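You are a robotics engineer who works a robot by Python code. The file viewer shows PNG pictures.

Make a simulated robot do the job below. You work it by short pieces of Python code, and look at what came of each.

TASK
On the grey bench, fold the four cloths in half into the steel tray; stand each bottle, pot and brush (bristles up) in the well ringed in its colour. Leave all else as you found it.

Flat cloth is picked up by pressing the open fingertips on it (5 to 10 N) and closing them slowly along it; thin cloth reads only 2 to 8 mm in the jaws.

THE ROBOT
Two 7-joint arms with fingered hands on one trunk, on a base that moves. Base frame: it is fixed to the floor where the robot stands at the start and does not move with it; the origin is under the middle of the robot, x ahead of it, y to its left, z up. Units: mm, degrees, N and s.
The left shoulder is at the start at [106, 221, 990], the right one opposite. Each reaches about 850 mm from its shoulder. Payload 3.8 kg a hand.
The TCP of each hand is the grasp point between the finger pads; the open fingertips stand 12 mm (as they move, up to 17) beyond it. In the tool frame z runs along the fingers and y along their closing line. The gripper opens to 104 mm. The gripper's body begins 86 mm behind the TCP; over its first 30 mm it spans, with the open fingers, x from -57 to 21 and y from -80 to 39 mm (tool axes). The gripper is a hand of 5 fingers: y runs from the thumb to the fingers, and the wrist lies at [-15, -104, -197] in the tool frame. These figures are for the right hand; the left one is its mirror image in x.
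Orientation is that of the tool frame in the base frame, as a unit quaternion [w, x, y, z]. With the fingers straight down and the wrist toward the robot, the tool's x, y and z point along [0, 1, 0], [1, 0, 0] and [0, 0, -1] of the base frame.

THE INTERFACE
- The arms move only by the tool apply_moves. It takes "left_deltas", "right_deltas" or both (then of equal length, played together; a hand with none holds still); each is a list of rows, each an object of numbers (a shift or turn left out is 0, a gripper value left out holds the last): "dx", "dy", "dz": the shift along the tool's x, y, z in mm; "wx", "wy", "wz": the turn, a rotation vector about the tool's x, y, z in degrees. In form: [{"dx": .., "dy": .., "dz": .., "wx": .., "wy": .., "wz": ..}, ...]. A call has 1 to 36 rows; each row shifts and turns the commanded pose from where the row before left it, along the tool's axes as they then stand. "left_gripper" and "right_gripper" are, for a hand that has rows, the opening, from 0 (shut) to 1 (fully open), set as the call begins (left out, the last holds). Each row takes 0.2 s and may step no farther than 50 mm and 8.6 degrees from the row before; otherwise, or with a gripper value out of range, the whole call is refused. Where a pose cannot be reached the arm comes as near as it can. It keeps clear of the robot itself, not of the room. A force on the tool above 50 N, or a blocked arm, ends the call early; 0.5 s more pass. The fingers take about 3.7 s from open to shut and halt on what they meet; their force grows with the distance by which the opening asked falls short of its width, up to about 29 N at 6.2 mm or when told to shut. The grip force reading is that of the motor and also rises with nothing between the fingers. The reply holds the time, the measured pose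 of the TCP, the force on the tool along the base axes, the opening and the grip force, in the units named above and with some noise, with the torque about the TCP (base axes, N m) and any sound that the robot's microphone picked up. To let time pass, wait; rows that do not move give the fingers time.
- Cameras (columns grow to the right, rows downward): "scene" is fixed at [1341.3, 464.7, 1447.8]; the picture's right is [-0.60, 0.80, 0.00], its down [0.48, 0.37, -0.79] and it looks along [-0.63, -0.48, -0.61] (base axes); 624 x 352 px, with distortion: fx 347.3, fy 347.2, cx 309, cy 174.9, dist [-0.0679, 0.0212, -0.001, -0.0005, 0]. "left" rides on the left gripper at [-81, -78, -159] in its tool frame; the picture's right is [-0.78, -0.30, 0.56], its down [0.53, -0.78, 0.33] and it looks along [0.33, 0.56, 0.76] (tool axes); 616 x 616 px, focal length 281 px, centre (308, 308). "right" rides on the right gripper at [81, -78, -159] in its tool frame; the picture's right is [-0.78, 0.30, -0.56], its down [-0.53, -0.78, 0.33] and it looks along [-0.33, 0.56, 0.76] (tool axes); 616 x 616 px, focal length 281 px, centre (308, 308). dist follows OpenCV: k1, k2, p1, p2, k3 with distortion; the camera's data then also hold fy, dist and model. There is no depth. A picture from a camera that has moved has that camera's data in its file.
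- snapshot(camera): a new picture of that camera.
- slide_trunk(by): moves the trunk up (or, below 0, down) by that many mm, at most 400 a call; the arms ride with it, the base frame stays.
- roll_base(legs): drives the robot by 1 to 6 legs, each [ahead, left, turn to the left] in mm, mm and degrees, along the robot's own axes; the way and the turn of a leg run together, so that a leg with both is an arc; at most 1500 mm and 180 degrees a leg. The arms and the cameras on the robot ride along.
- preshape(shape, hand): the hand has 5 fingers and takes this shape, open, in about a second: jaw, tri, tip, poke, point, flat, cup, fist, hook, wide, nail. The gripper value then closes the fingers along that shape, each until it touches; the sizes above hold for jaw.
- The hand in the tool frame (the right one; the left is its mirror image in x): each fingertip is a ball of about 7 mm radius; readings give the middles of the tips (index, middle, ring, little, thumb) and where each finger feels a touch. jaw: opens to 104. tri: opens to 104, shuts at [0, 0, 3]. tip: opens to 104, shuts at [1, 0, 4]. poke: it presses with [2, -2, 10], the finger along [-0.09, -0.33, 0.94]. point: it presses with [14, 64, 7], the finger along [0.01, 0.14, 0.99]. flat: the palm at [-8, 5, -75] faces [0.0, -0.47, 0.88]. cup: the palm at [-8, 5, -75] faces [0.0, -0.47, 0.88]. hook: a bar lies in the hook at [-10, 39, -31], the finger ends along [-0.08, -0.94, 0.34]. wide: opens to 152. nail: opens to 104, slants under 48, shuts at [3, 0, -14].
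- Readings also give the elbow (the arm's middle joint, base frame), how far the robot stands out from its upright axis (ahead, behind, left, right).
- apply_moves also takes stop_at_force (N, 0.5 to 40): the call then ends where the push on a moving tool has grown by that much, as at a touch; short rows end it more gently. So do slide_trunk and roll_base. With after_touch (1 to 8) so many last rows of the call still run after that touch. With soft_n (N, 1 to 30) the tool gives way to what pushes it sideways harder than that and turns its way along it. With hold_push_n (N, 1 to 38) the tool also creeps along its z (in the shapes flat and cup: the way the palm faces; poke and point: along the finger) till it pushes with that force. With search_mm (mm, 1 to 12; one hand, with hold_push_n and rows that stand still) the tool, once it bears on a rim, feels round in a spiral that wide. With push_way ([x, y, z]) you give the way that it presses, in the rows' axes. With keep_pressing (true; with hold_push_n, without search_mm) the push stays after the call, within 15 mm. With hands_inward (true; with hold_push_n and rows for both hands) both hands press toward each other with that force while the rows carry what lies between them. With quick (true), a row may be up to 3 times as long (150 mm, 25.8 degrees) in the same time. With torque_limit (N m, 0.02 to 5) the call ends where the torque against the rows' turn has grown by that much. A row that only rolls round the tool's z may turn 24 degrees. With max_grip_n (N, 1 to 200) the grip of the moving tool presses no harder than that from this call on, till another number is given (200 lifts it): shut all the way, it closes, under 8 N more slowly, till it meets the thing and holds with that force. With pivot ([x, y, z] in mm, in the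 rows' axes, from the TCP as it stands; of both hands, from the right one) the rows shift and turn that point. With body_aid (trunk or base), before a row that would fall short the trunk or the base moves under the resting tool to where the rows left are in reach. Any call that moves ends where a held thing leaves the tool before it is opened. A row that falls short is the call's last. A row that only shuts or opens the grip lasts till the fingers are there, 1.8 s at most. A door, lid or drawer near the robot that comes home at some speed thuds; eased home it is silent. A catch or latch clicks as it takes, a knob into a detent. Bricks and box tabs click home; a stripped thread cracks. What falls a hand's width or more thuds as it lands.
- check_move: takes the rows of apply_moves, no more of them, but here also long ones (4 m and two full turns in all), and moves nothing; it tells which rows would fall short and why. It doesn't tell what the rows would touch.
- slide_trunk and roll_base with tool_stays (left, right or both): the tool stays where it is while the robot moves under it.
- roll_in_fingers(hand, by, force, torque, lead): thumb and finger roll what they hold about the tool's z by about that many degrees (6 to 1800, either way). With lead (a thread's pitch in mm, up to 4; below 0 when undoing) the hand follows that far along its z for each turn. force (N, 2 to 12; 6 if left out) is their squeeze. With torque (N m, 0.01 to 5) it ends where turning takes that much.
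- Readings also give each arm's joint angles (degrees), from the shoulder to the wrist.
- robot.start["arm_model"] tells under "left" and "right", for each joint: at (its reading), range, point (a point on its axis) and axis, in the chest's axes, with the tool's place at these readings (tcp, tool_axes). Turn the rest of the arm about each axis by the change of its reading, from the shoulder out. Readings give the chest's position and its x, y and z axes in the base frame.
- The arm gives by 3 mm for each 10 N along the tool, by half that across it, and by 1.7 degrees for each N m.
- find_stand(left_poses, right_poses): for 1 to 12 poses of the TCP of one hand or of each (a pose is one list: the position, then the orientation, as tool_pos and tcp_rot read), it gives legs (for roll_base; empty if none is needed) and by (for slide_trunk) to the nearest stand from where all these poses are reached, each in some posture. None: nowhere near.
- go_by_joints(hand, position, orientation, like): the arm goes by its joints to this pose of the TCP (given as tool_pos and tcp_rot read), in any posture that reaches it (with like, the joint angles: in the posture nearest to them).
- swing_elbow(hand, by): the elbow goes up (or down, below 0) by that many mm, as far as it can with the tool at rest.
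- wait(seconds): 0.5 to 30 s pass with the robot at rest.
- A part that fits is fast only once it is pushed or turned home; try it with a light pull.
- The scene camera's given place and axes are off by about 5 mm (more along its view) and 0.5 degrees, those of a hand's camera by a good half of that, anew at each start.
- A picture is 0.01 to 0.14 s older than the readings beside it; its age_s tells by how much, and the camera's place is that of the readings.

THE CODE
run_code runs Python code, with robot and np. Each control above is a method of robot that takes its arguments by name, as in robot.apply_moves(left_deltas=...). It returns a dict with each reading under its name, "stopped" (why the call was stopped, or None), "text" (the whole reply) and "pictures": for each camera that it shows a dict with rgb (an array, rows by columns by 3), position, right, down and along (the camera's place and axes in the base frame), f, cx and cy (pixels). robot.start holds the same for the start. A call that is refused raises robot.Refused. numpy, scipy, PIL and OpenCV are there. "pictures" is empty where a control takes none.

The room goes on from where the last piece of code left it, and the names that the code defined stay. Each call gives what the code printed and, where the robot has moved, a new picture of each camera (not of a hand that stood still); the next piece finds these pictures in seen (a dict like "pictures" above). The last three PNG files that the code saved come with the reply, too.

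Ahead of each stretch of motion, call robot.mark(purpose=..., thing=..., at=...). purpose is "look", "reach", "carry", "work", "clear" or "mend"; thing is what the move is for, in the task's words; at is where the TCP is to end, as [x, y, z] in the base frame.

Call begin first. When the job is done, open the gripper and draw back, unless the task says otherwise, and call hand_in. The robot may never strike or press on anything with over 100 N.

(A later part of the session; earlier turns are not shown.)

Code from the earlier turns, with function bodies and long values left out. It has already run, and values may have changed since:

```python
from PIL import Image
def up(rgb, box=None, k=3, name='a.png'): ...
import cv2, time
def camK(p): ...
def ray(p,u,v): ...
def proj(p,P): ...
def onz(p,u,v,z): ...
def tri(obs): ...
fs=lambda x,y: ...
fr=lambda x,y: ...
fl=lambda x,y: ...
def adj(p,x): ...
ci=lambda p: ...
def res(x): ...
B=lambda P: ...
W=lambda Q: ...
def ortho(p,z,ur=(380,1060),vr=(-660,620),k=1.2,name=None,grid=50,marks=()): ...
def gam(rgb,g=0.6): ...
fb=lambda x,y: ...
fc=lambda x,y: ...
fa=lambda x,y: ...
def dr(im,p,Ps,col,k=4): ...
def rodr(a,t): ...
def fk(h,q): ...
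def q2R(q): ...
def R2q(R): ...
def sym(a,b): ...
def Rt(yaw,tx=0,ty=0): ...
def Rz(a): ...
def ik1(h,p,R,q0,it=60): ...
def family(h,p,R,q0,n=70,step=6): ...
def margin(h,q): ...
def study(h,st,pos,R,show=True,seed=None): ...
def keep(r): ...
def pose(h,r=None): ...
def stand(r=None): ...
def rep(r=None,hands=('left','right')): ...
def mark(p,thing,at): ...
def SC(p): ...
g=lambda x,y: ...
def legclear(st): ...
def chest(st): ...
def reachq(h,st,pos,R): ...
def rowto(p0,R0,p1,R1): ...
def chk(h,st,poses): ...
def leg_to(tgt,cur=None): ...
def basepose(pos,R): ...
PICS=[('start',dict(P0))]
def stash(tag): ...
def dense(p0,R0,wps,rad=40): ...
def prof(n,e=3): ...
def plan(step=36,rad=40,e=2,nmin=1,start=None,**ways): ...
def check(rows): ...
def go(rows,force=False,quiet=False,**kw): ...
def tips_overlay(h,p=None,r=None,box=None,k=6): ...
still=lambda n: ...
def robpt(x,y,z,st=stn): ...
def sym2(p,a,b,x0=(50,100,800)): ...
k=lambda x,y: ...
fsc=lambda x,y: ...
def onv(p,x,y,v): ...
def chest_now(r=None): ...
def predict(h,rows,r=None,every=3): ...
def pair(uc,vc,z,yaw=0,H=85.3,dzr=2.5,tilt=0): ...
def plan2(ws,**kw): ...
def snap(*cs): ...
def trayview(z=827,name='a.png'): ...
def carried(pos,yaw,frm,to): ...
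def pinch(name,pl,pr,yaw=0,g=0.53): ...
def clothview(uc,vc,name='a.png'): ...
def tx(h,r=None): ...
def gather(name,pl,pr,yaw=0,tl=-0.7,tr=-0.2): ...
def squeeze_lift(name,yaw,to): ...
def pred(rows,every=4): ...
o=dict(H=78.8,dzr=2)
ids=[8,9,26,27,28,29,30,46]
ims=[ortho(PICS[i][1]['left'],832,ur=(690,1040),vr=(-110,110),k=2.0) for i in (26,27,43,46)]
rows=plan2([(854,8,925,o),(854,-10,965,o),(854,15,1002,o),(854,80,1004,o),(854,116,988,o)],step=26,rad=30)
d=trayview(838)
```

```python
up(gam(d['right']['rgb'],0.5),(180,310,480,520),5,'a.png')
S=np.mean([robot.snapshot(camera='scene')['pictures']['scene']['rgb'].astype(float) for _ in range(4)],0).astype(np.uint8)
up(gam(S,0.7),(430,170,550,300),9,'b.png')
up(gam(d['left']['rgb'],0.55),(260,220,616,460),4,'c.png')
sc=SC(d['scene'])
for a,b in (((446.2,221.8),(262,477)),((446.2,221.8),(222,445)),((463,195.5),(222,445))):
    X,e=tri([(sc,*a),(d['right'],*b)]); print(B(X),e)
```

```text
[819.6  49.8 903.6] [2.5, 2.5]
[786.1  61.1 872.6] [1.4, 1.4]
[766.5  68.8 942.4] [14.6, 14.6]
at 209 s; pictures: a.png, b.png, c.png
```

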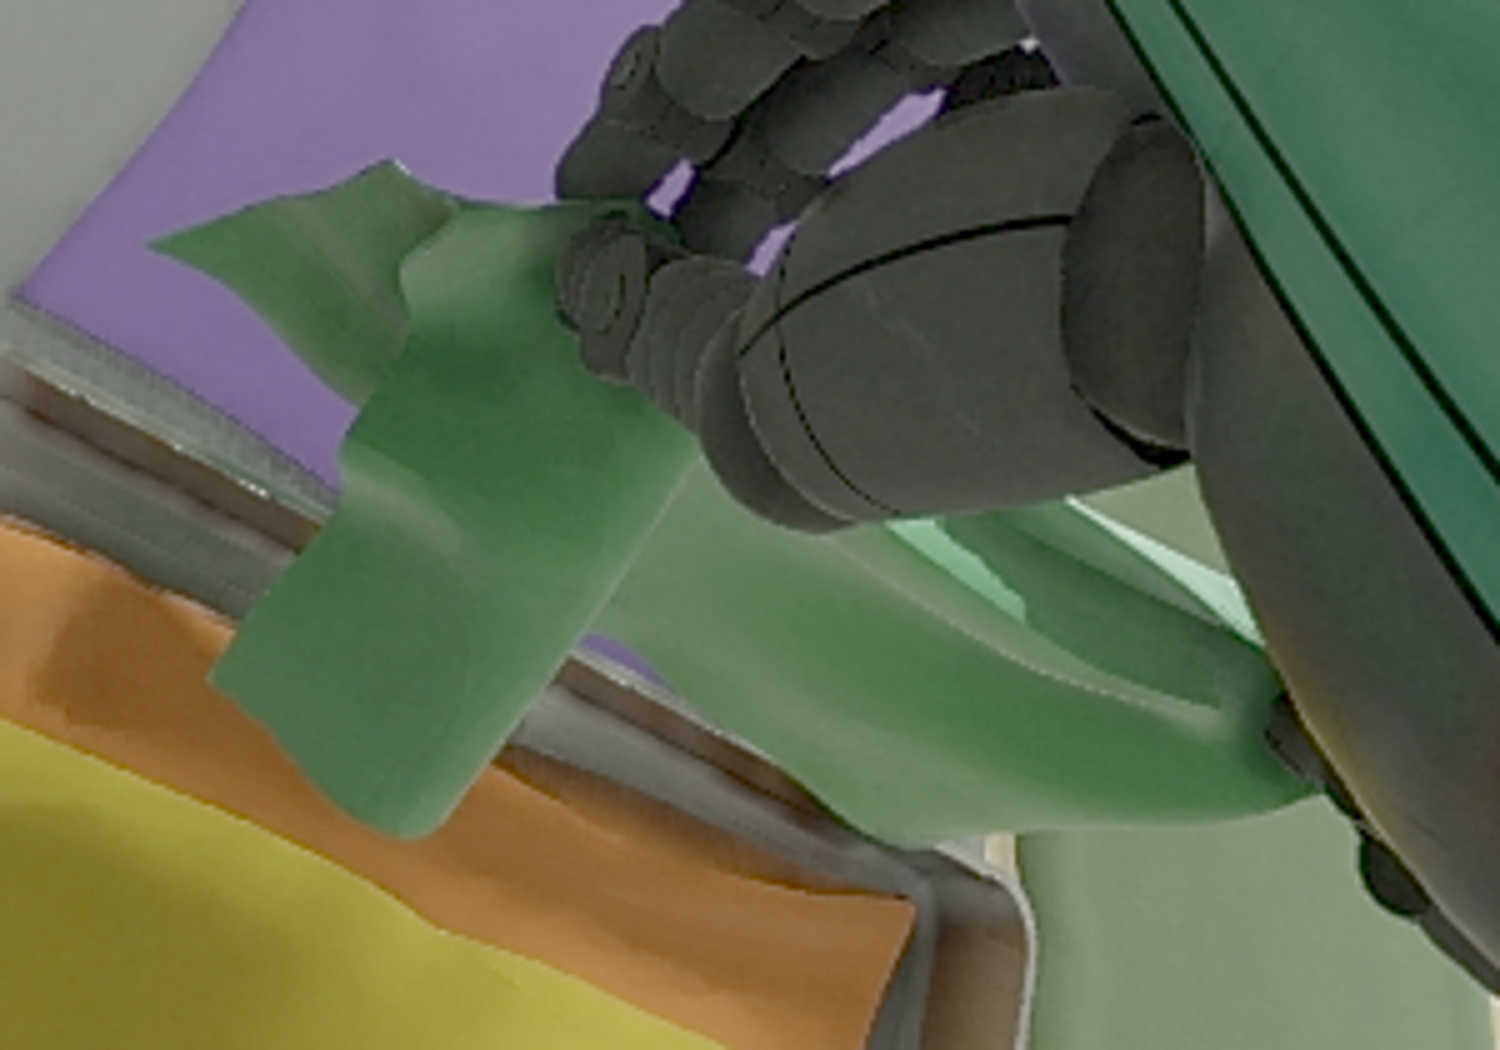

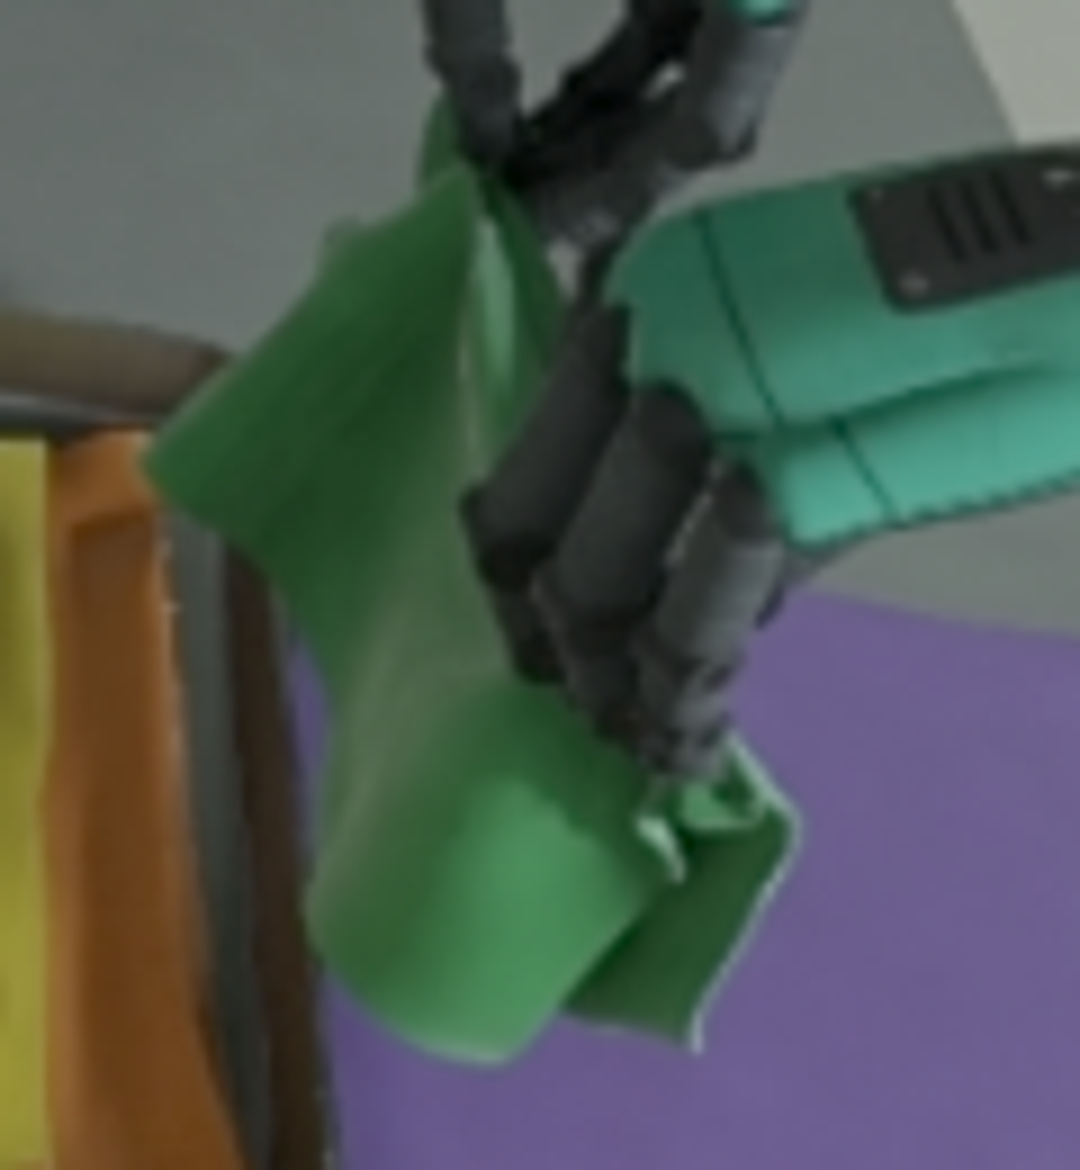

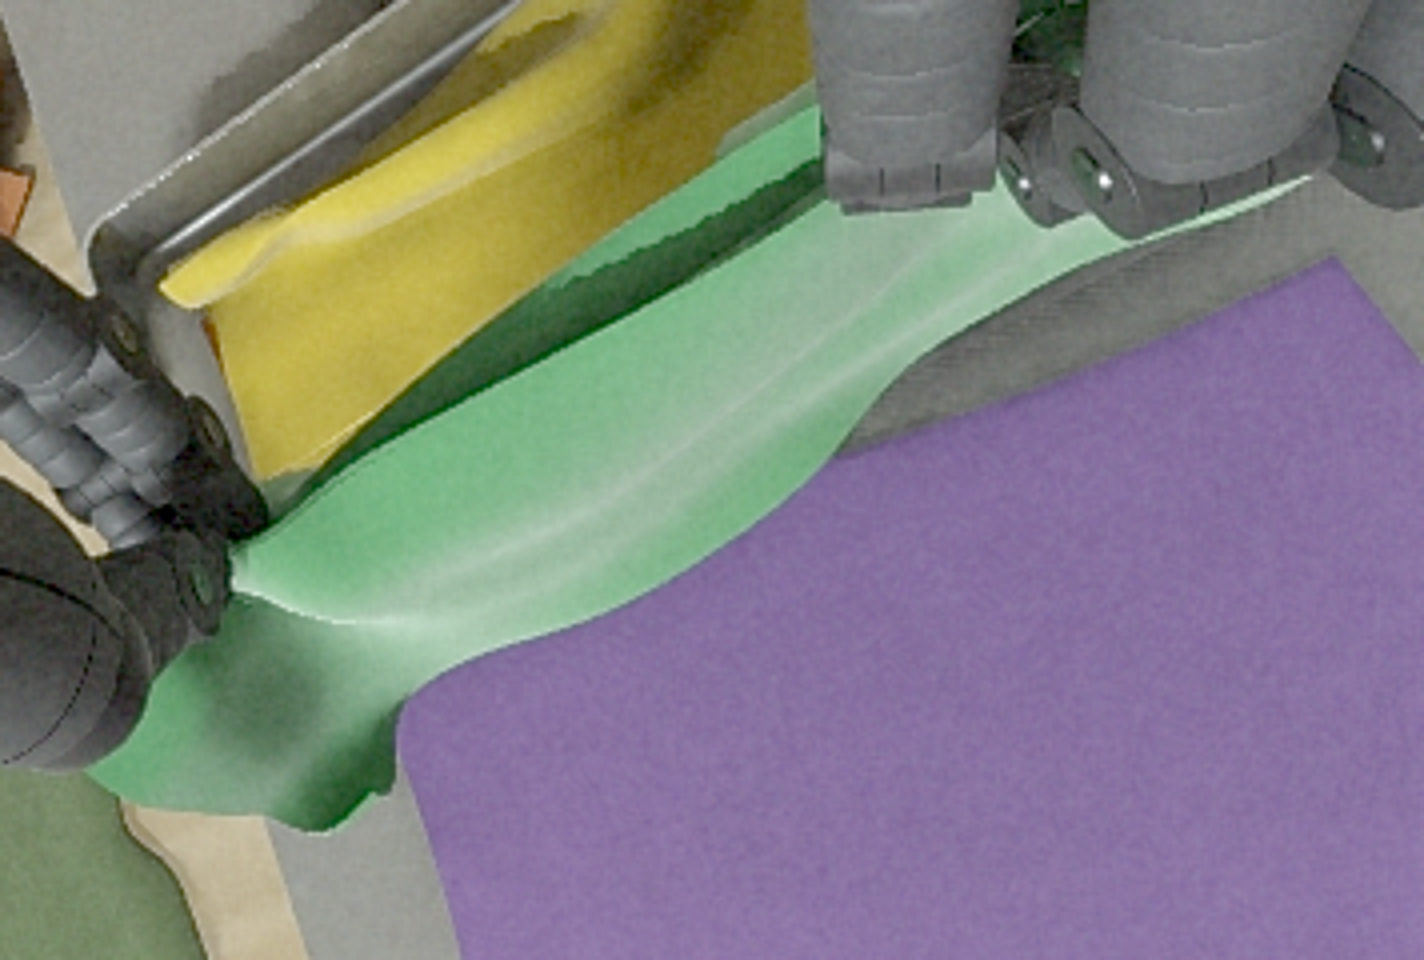

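```python
rows=plan2([(854,114,964,o),(854,98,941,o),(854,60,916,o),(854,18,888,o),(854,-12,871,o)],step=18,rad=20)
print(len(rows['left_deltas']))
mark('work','green cloth',(933,-12,871))
r=go(rows)
d=trayview(840)
Image.fromarray(np.hstack([gam(d['left']['rgb']),gam(d['right']['rgb'])])).save('b.png')
```

```text
13
t 212.4 stopped None stand [301.8 -44.1  -4.5] chest [ 338.5  -49.5 1083.2]
  left [932.3 -12.7 871. ] yaw -90.0 z [-0.003, 0.003, -1.0] F [-0.8 -0.3  0.7] T [0.104, 0.014, 0.02] gap 0.6 gf 28.8
    q [ 80  22 -46  64  84 -87 -54] el [664.6 237.2 983. ] tips [[-5.3, 7.3, 4.2], [10.9, 9.9, 5.0], [27.9, 1.6, 0.3], [43.1, 4.4, -11.7], [2.8, 1.1, -1.3]]
  right [774.2 -10.9 872.1] yaw 90.0 z [0.001, 0.004, -1.0] F [ 0.6  0.2 -0.1] T [-0.005, -0.013, 0.01] gap 2.9 gf 14.0
    q [ 95  26 -81  96 100 -62 -29] el [ 621.2 -398.9 1040. ] tips [[6.2, 9.7, 3.9], [-11.2, 5.3, 2.7], [-27.3, 1.6, 1.0], [-43.3, 4.4, -12.2], [0.1, -4.2, 2.2]]
   left joints allow a turn about the tool's z of [30.0, -110.0]
   right joints allow a turn about the tool's z of [200.0, -140.0]
   stops so far 1, the hardest at 75 N
at 213 s; pictures: scene, right, left, a.png, c.png, b.png
```

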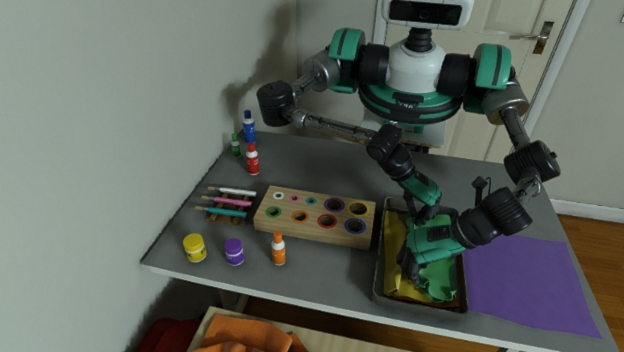

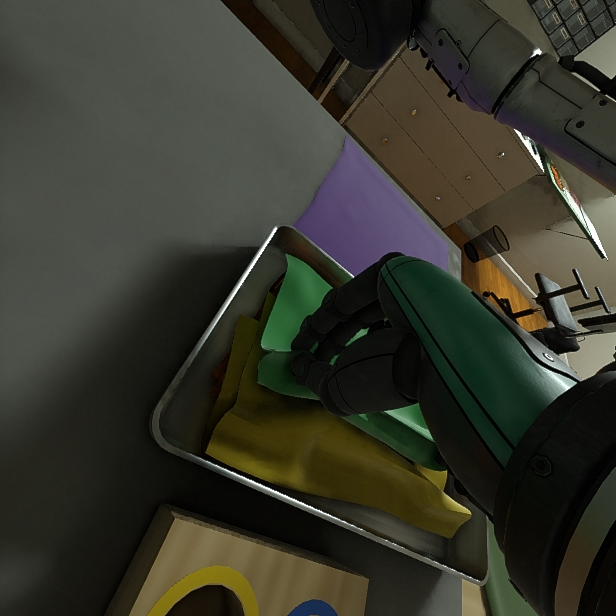

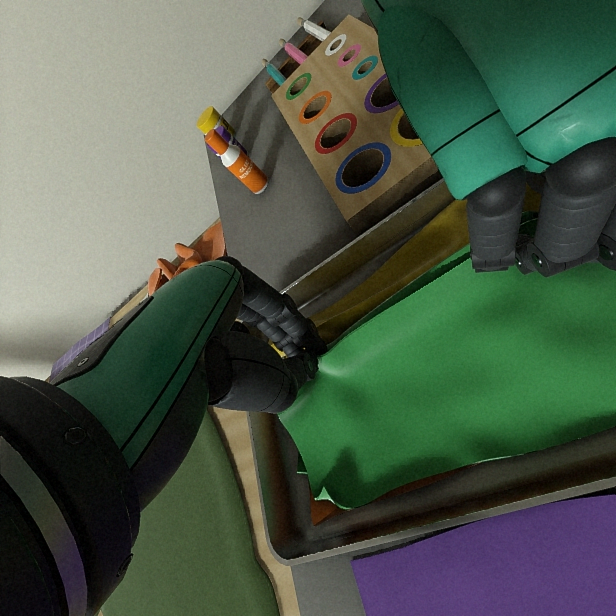

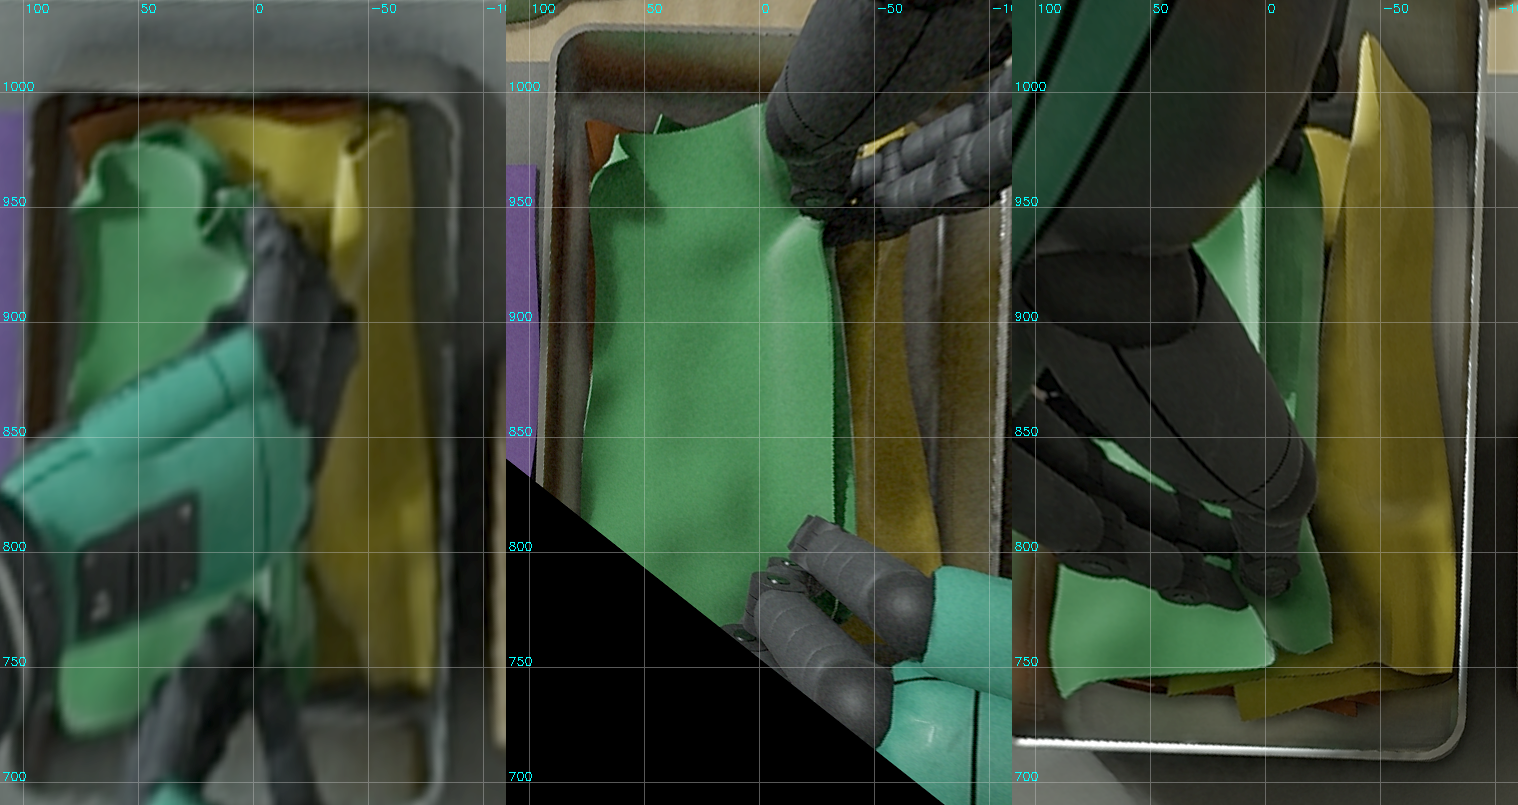

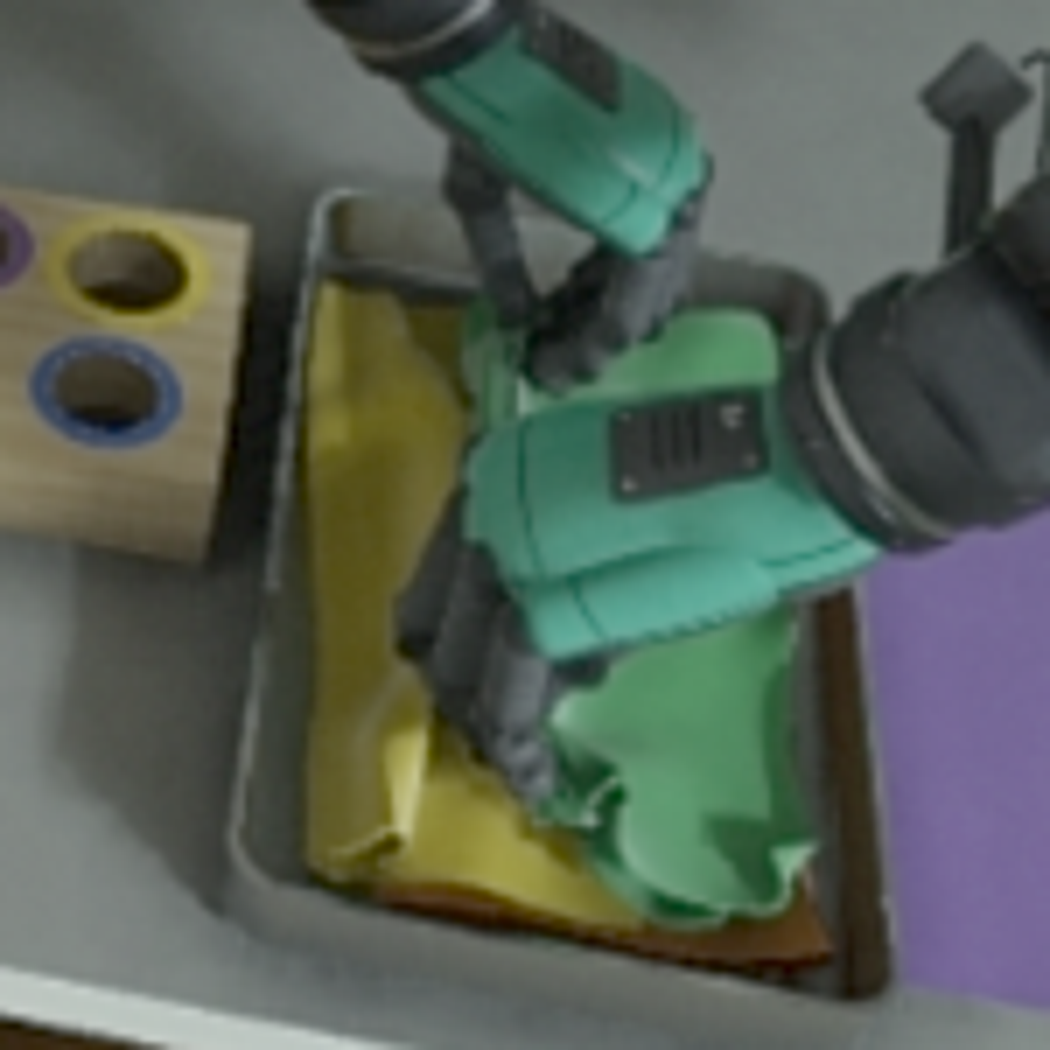

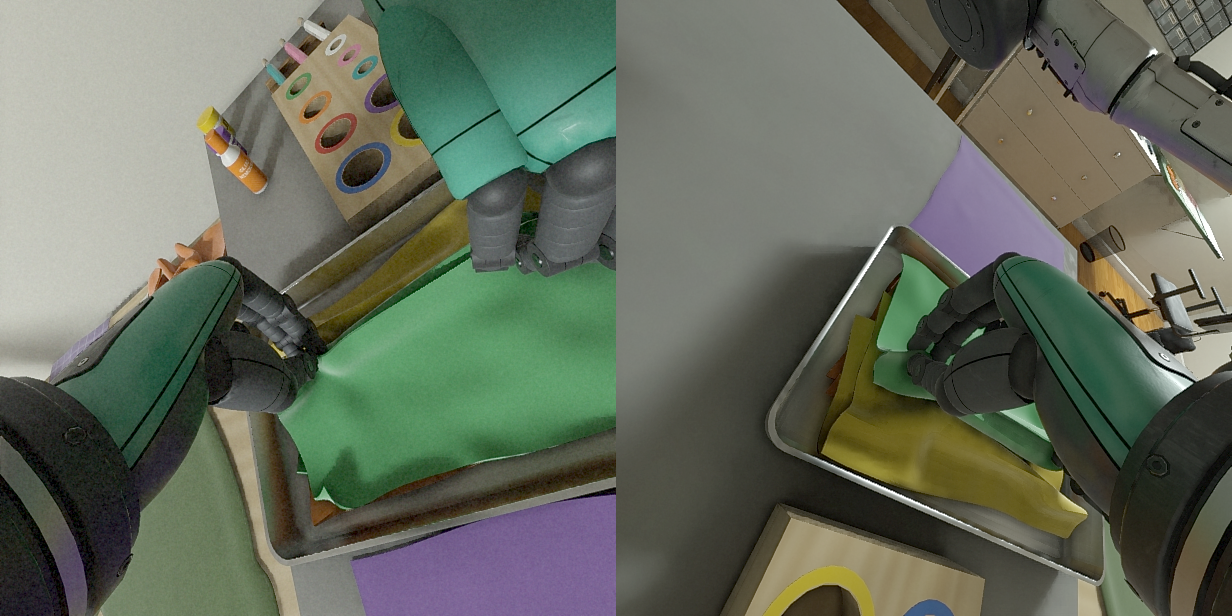

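```python
rows=plan2([(854,-18,862,o),(854,-32,859,o)],step=8,rad=8)
mark('work','green cloth',(933,-32,859))
r=go(rows)
d=trayview(842)
up(gam(d['right']['rgb'],0.5),(130,220,500,560),3.4,'b.png')
```

```text
t 214.1 stopped None stand [301.8 -44.1  -4.5] chest [ 338.3  -49.4 1083.2]
  left [932.8 -31.3 859.6] yaw -90.0 z [0.007, -0.006, -1.0] F [-0.9 -0.   0.6] T [0.068, 0.02, 0.011] gap 0.6 gf 29.2
    q [ 79  20 -47  63  83 -85 -54] el [665.7 227.1 977.9] tips [[-5.3, 7.3, 4.2], [10.9, 9.9, 5.0], [27.9, 1.6, 0.3], [43.1, 4.4, -11.7], [2.8, 1.1, -1.3]]
  right [775.2 -32.4 861.3] yaw 90.0 z [0.001, 0.004, -1.0] F [0.6 0.1 0. ] T [-0.014, -0.017, 0.01] gap 2.9 gf 13.9
    q [ 93  30 -81  98 100 -62 -31] el [ 611.8 -414.3 1033. ] tips [[6.2, 9.7, 3.9], [-11.2, 5.3, 2.7], [-27.3, 1.6, 1.0], [-43.3, 4.4, -12.2], [0.1, -4.2, 2.2]]
   left joints allow a turn about the tool's z of [30.0, -110.0]
   right joints allow a turn about the tool's z of [190.0, -140.0]
   stops so far 1, the hardest at 75 N
at 214 s; pictures: scene, right, left, a.png, c.png, b.png
```

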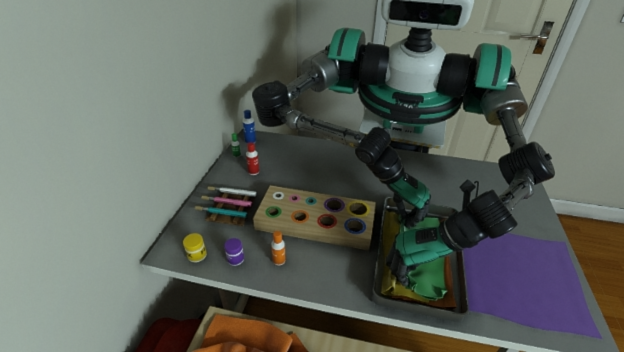

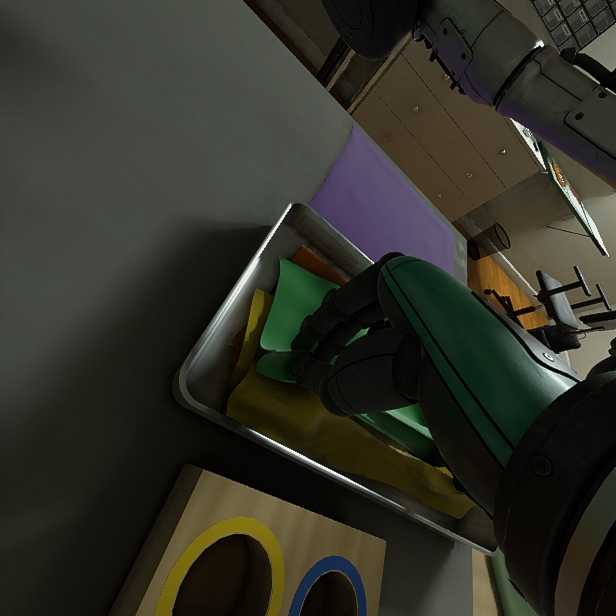

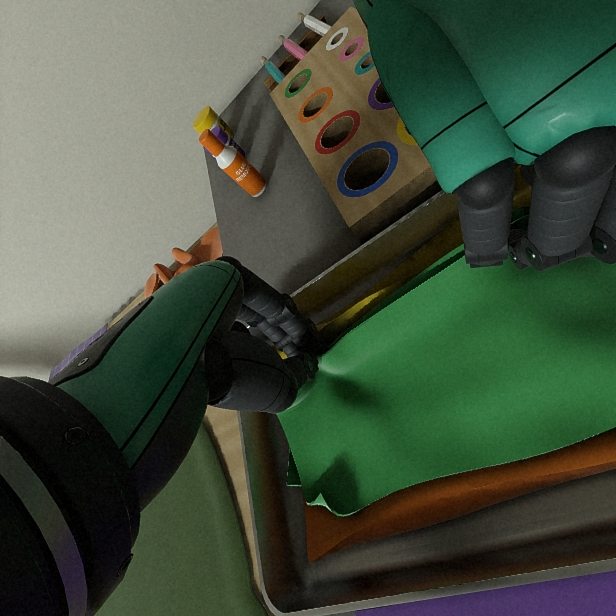

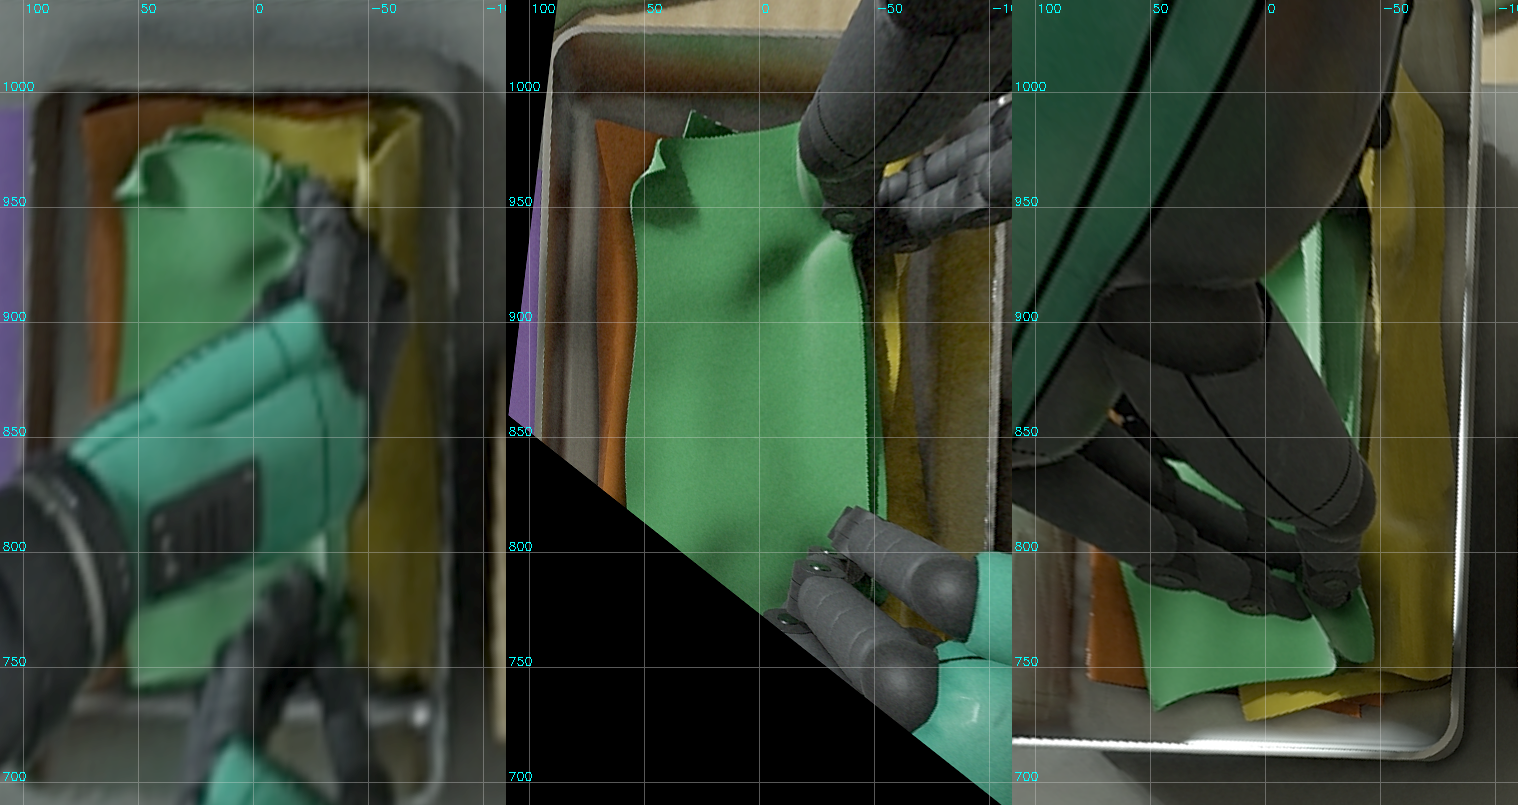

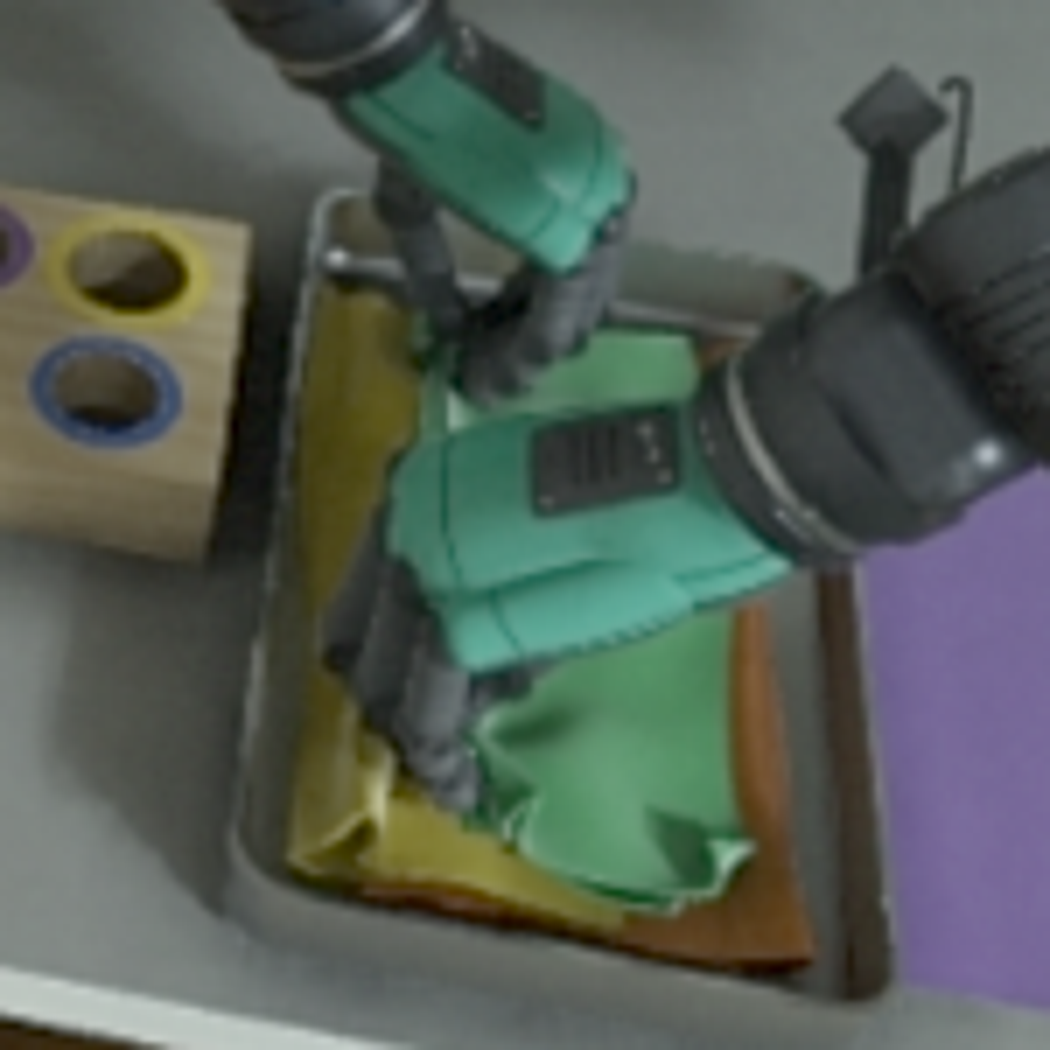

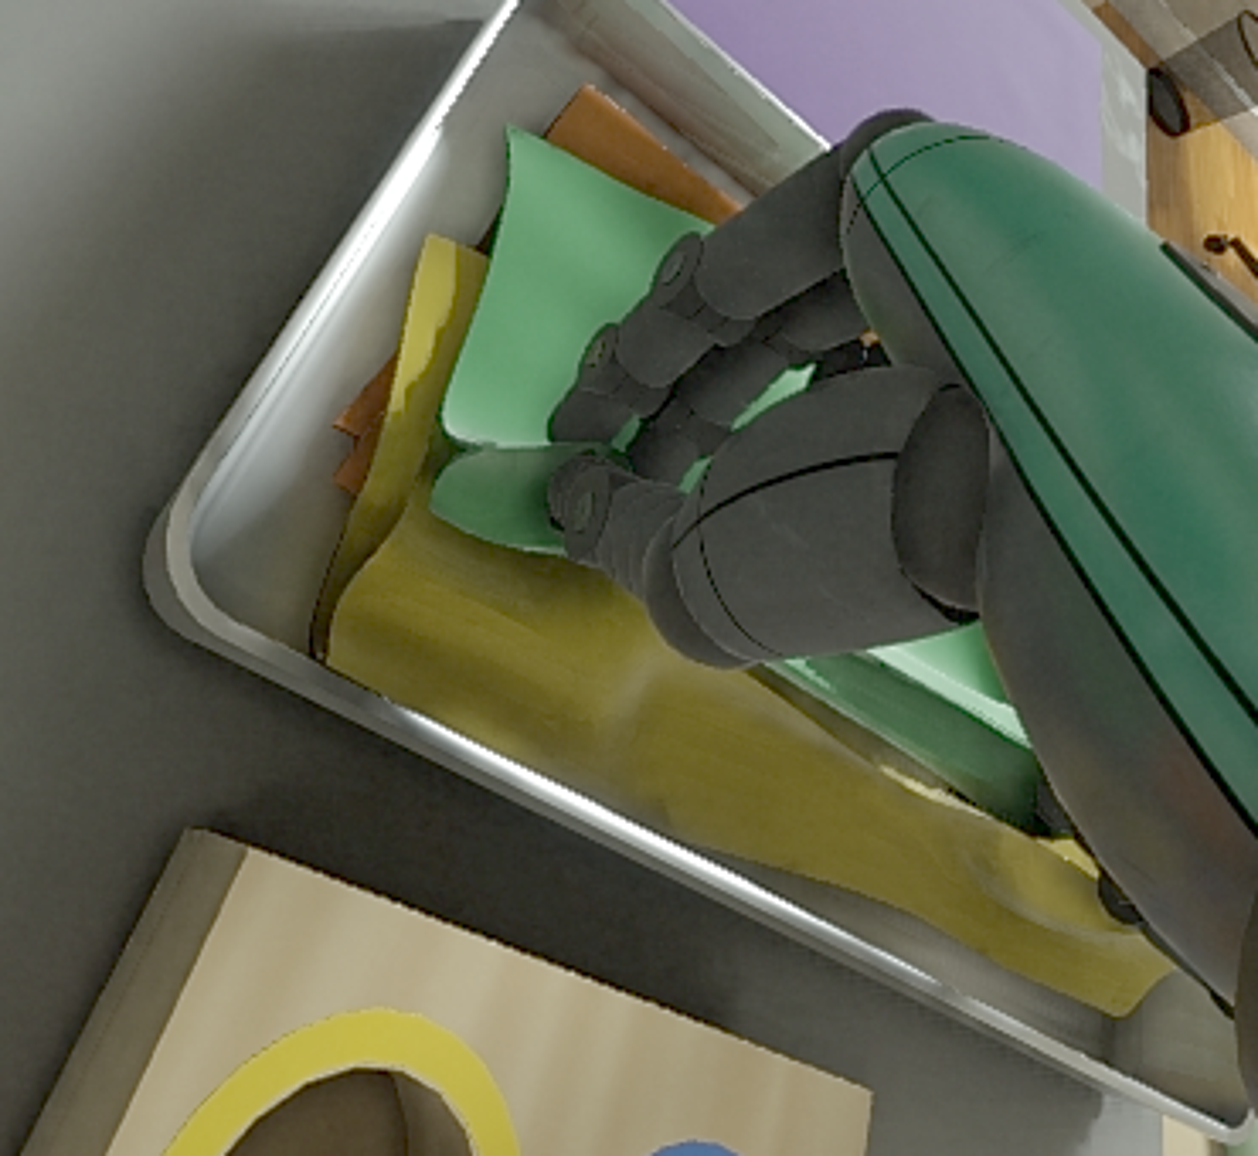

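```python
mark('clear','green cloth',(933,-20,905))
r=keep(robot.apply_moves(left_deltas=still(3)+[{'dz':-2},{'dz':-3}],right_deltas=still(3)+[{'dz':-2},{'dz':-3}],left_gripper=0.25,right_gripper=0.25)); rep()
if not r['stopped']:
    rows=plan2([(854,-31,890,o),(854,-5,925,o)],step=18,rad=20)
    r=go(rows)
d=trayview(842)
Image.fromarray(np.hstack([gam(d['left']['rgb']),gam(d['right']['rgb'])])).save('b.png')
```

```text
t 216.3 stopped None stand [301.8 -44.1  -4.5] chest [ 338.3  -49.4 1083.2]
  left [933.6 -31.4 864.3] yaw -90.0 z [0.007, -0.006, -1.0] F [-0.1 -0.3  0.5] T [0.082, 0.037, -0.009] gap 27.3 gf 0.0
    q [ 79  20 -46  63  83 -86 -54] el [666.3 226.6 980. ] tips [[-6.5, 20.6, 3.6], [11.3, 19.2, 4.1], [28.2, 20.7, 0.0], [43.6, 22.2, -12.0], [0.5, -20.9, 2.9]]
  right [775.8 -32.8 866.1] yaw 90.0 z [0.002, 0.002, -1.0] F [-0.2  0.1  0. ] T [-0.005, -0.013, 0.01] gap 27.0 gf 0.1
    q [ 94  30 -81  98 101 -63 -31] el [ 613.2 -413.9 1034.9] tips [[6.2, 19.4, 3.8], [-10.8, 19.9, 4.4], [-29.1, 20.8, 0.7], [-42.7, 22.9, -12.6], [0.0, -21.0, 2.4]]
   left joints allow a turn about the tool's z of [30.0, -110.0]
   right joints allow a turn about the tool's z of [190.0, -140.0]
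   stops so far 1, the hardest at 75 N
t 218.1 stopped None stand [301.8 -44.1  -4.5] chest [ 338.5  -49.4 1082.5]
  left [932.7  -5.2 925.6] yaw -90.0 z [-0.003, 0.003, -1.0] F [-0.1  0.   0.1] T [0.014, 0.017, -0.01] gap 27.3 gf 0.1
    q [ 86  23 -46  63  87 -92 -51] el [ 672.7  238.3 1008.9] tips [[-6.5, 20.6, 3.6], [11.3, 19.2, 4.1], [28.2, 20.7, 0.0], [43.6, 22.2, -12.0], [0.5, -20.9, 2.9]]
  right [775.   -4.7 927.6] yaw 90.0 z [-0.006, -0.007, -1.0] F [-0.5  0.2 -0.1] T [0.011, -0.049, 0.03] gap 27.0 gf 0.1
    q [100  24 -78  94 104 -68 -26] el [ 629.2 -388.1 1066.1] tips [[6.2, 19.4, 3.8], [-10.8, 19.9, 4.4], [-29.1, 20.8, 0.7], [-42.7, 22.9, -12.6], [0.0, -21.0, 2.4]]
   left joints allow a turn about the tool's z of [30.0, -110.0]
   right joints allow a turn about the tool's z of [210.0, -120.0]
   stops so far 1, the hardest at 75 N
at 218 s; pictures: scene, right, left, a.png, c.png, b.png
```

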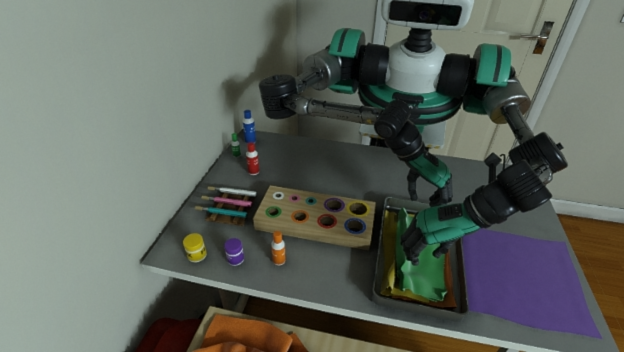

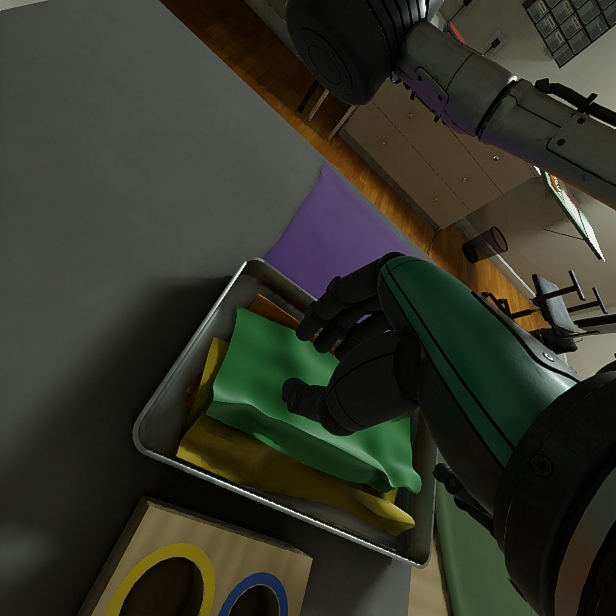

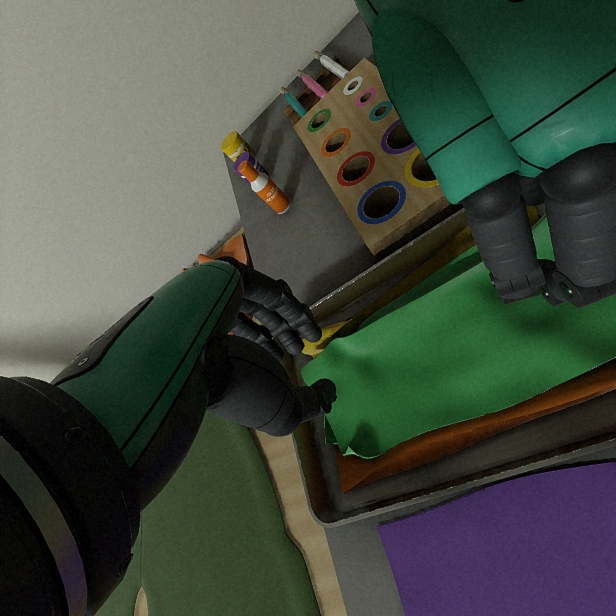

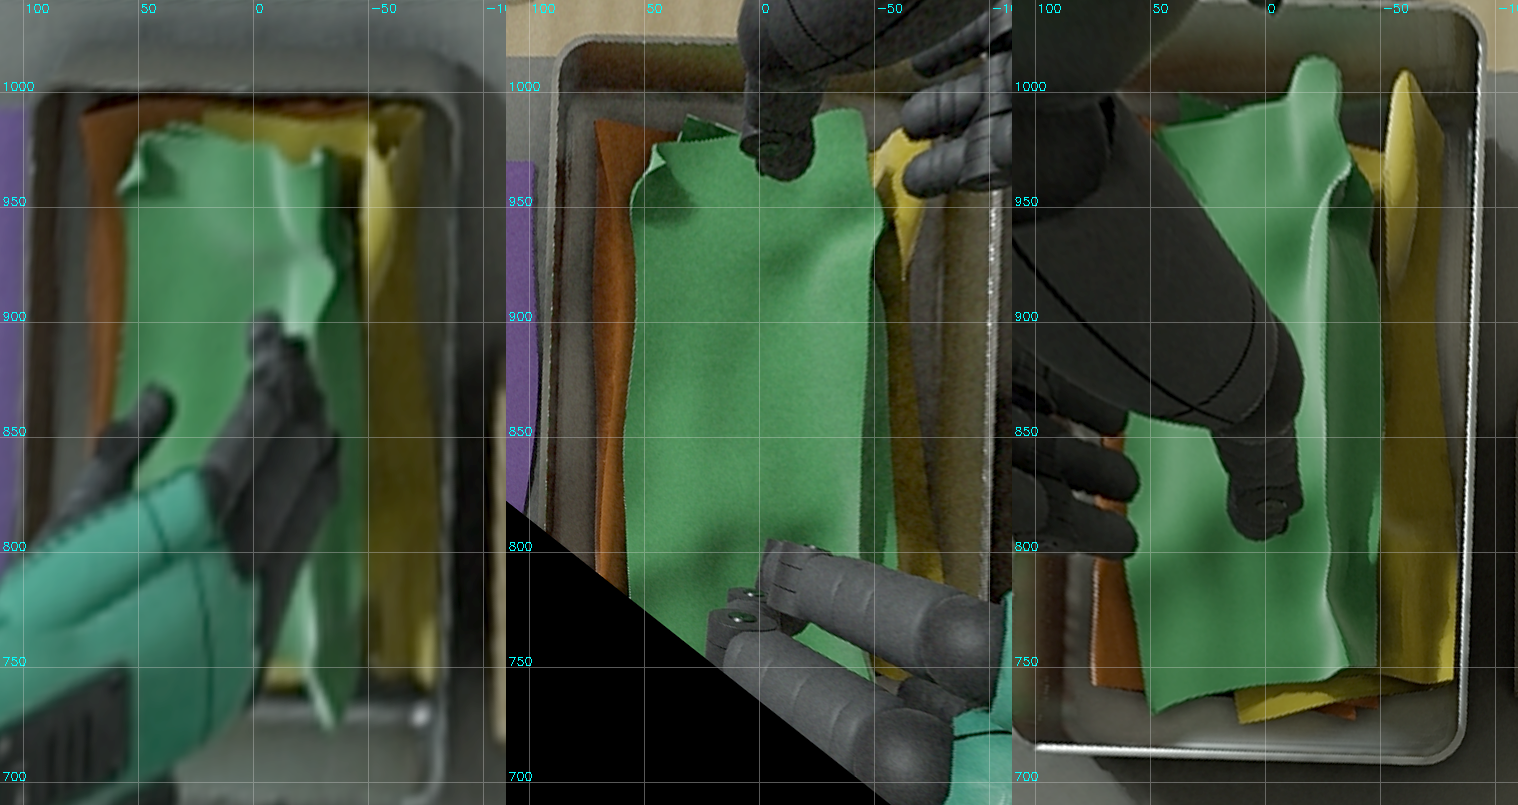

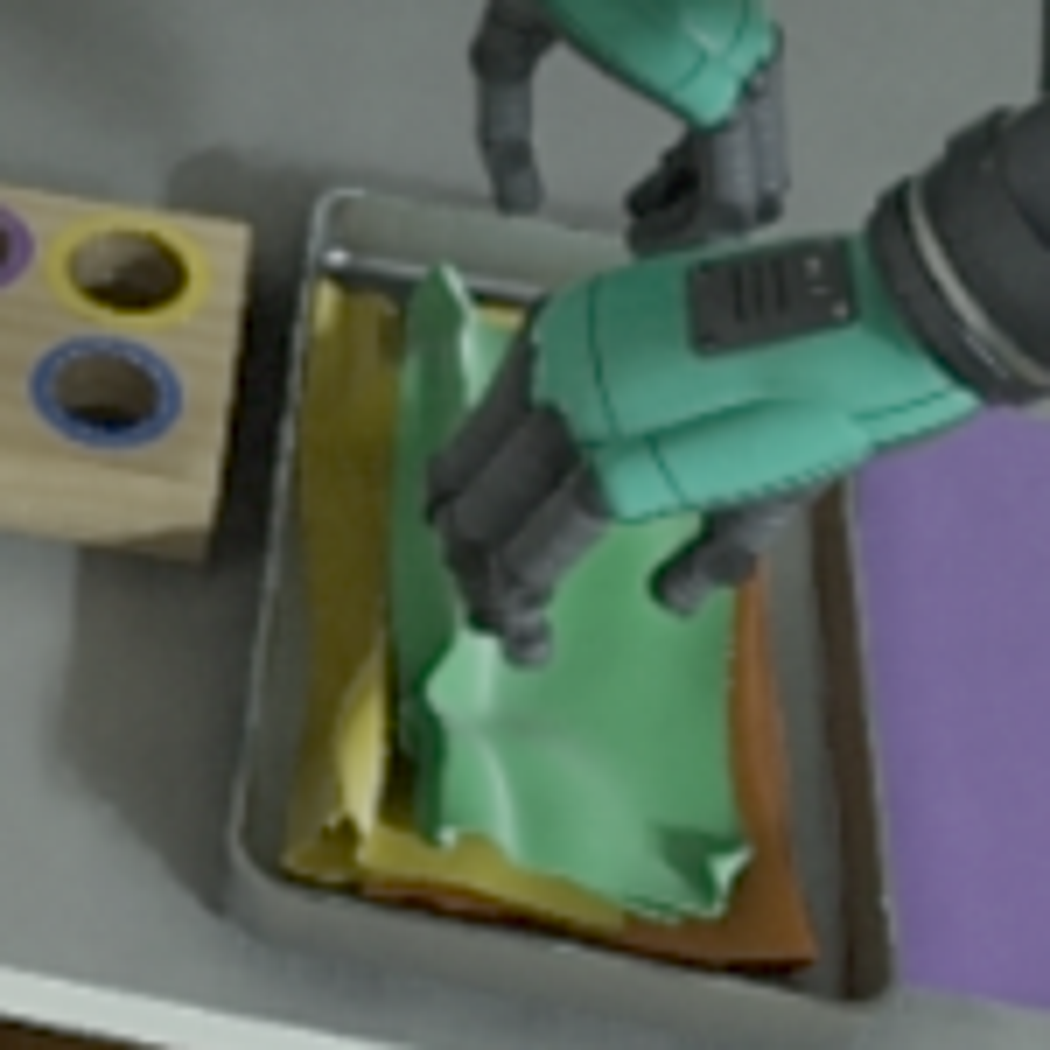

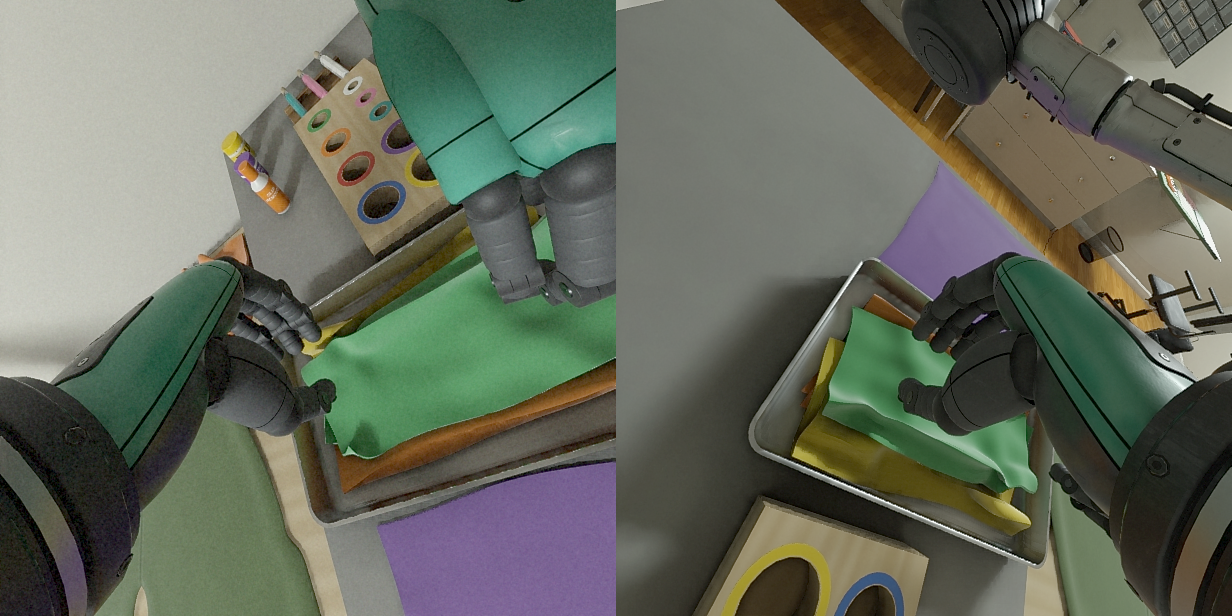

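```python
o2=dict(H=73,dzr=2)
rows=plan2([(858,8,880,o2),(858,6,851,o2),(858,-38,851,o2)],step=12,rad=10)
print(len(rows['left_deltas']))
mark('work','green cloth',(931,-38,851))
r=go(rows,stop_at_force=None) if False else go(rows)
d=trayview(842)
Image.fromarray(np.hstack([gam(d['left']['rgb']),gam(d['right']['rgb'])])).save('b.png')
```

```text
13
t 221.2 stopped None stand [301.8 -44.1  -4.5] chest [ 337.9  -49.3 1083.7]
  left [930.5 -38.9 850.8] yaw -90.0 z [-0.006, 0.001, -1.0] F [-0.1 -0.4  0.4] T [0.103, 0.014, -0.001] gap 27.3 gf 0.0
    q [ 79  19 -48  62  83 -84 -54] el [665.2 221.7 976. ] tips [[-5.0, 19.9, 4.3], [11.3, 19.2, 4.1], [28.2, 20.7, 0.0], [43.6, 22.2, -12.0], [0.5, -20.9, 2.9]]
  right [785.  -37.8 852.6] yaw 89.5 z [0.002, 0.002, -1.0] F [-0.3  0.3  0. ] T [0.016, -0.037, 0.03] gap 27.0 gf 0.0
    q [ 92  30 -81  96 100 -62 -33] el [ 612.4 -413.4 1030. ] tips [[6.2, 19.4, 3.8], [-10.8, 19.9, 4.4], [-29.1, 20.8, 0.7], [-42.7, 22.9, -12.6], [0.0, -21.0, 2.4]]
   left joints allow a turn about the tool's z of [30.0, -100.0]
   right joints allow a turn about the tool's z of [210.0, -140.0]
   stops so far 1, the hardest at 75 N
at 221 s; pictures: scene, right, left, a.png, c.png, b.png
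```

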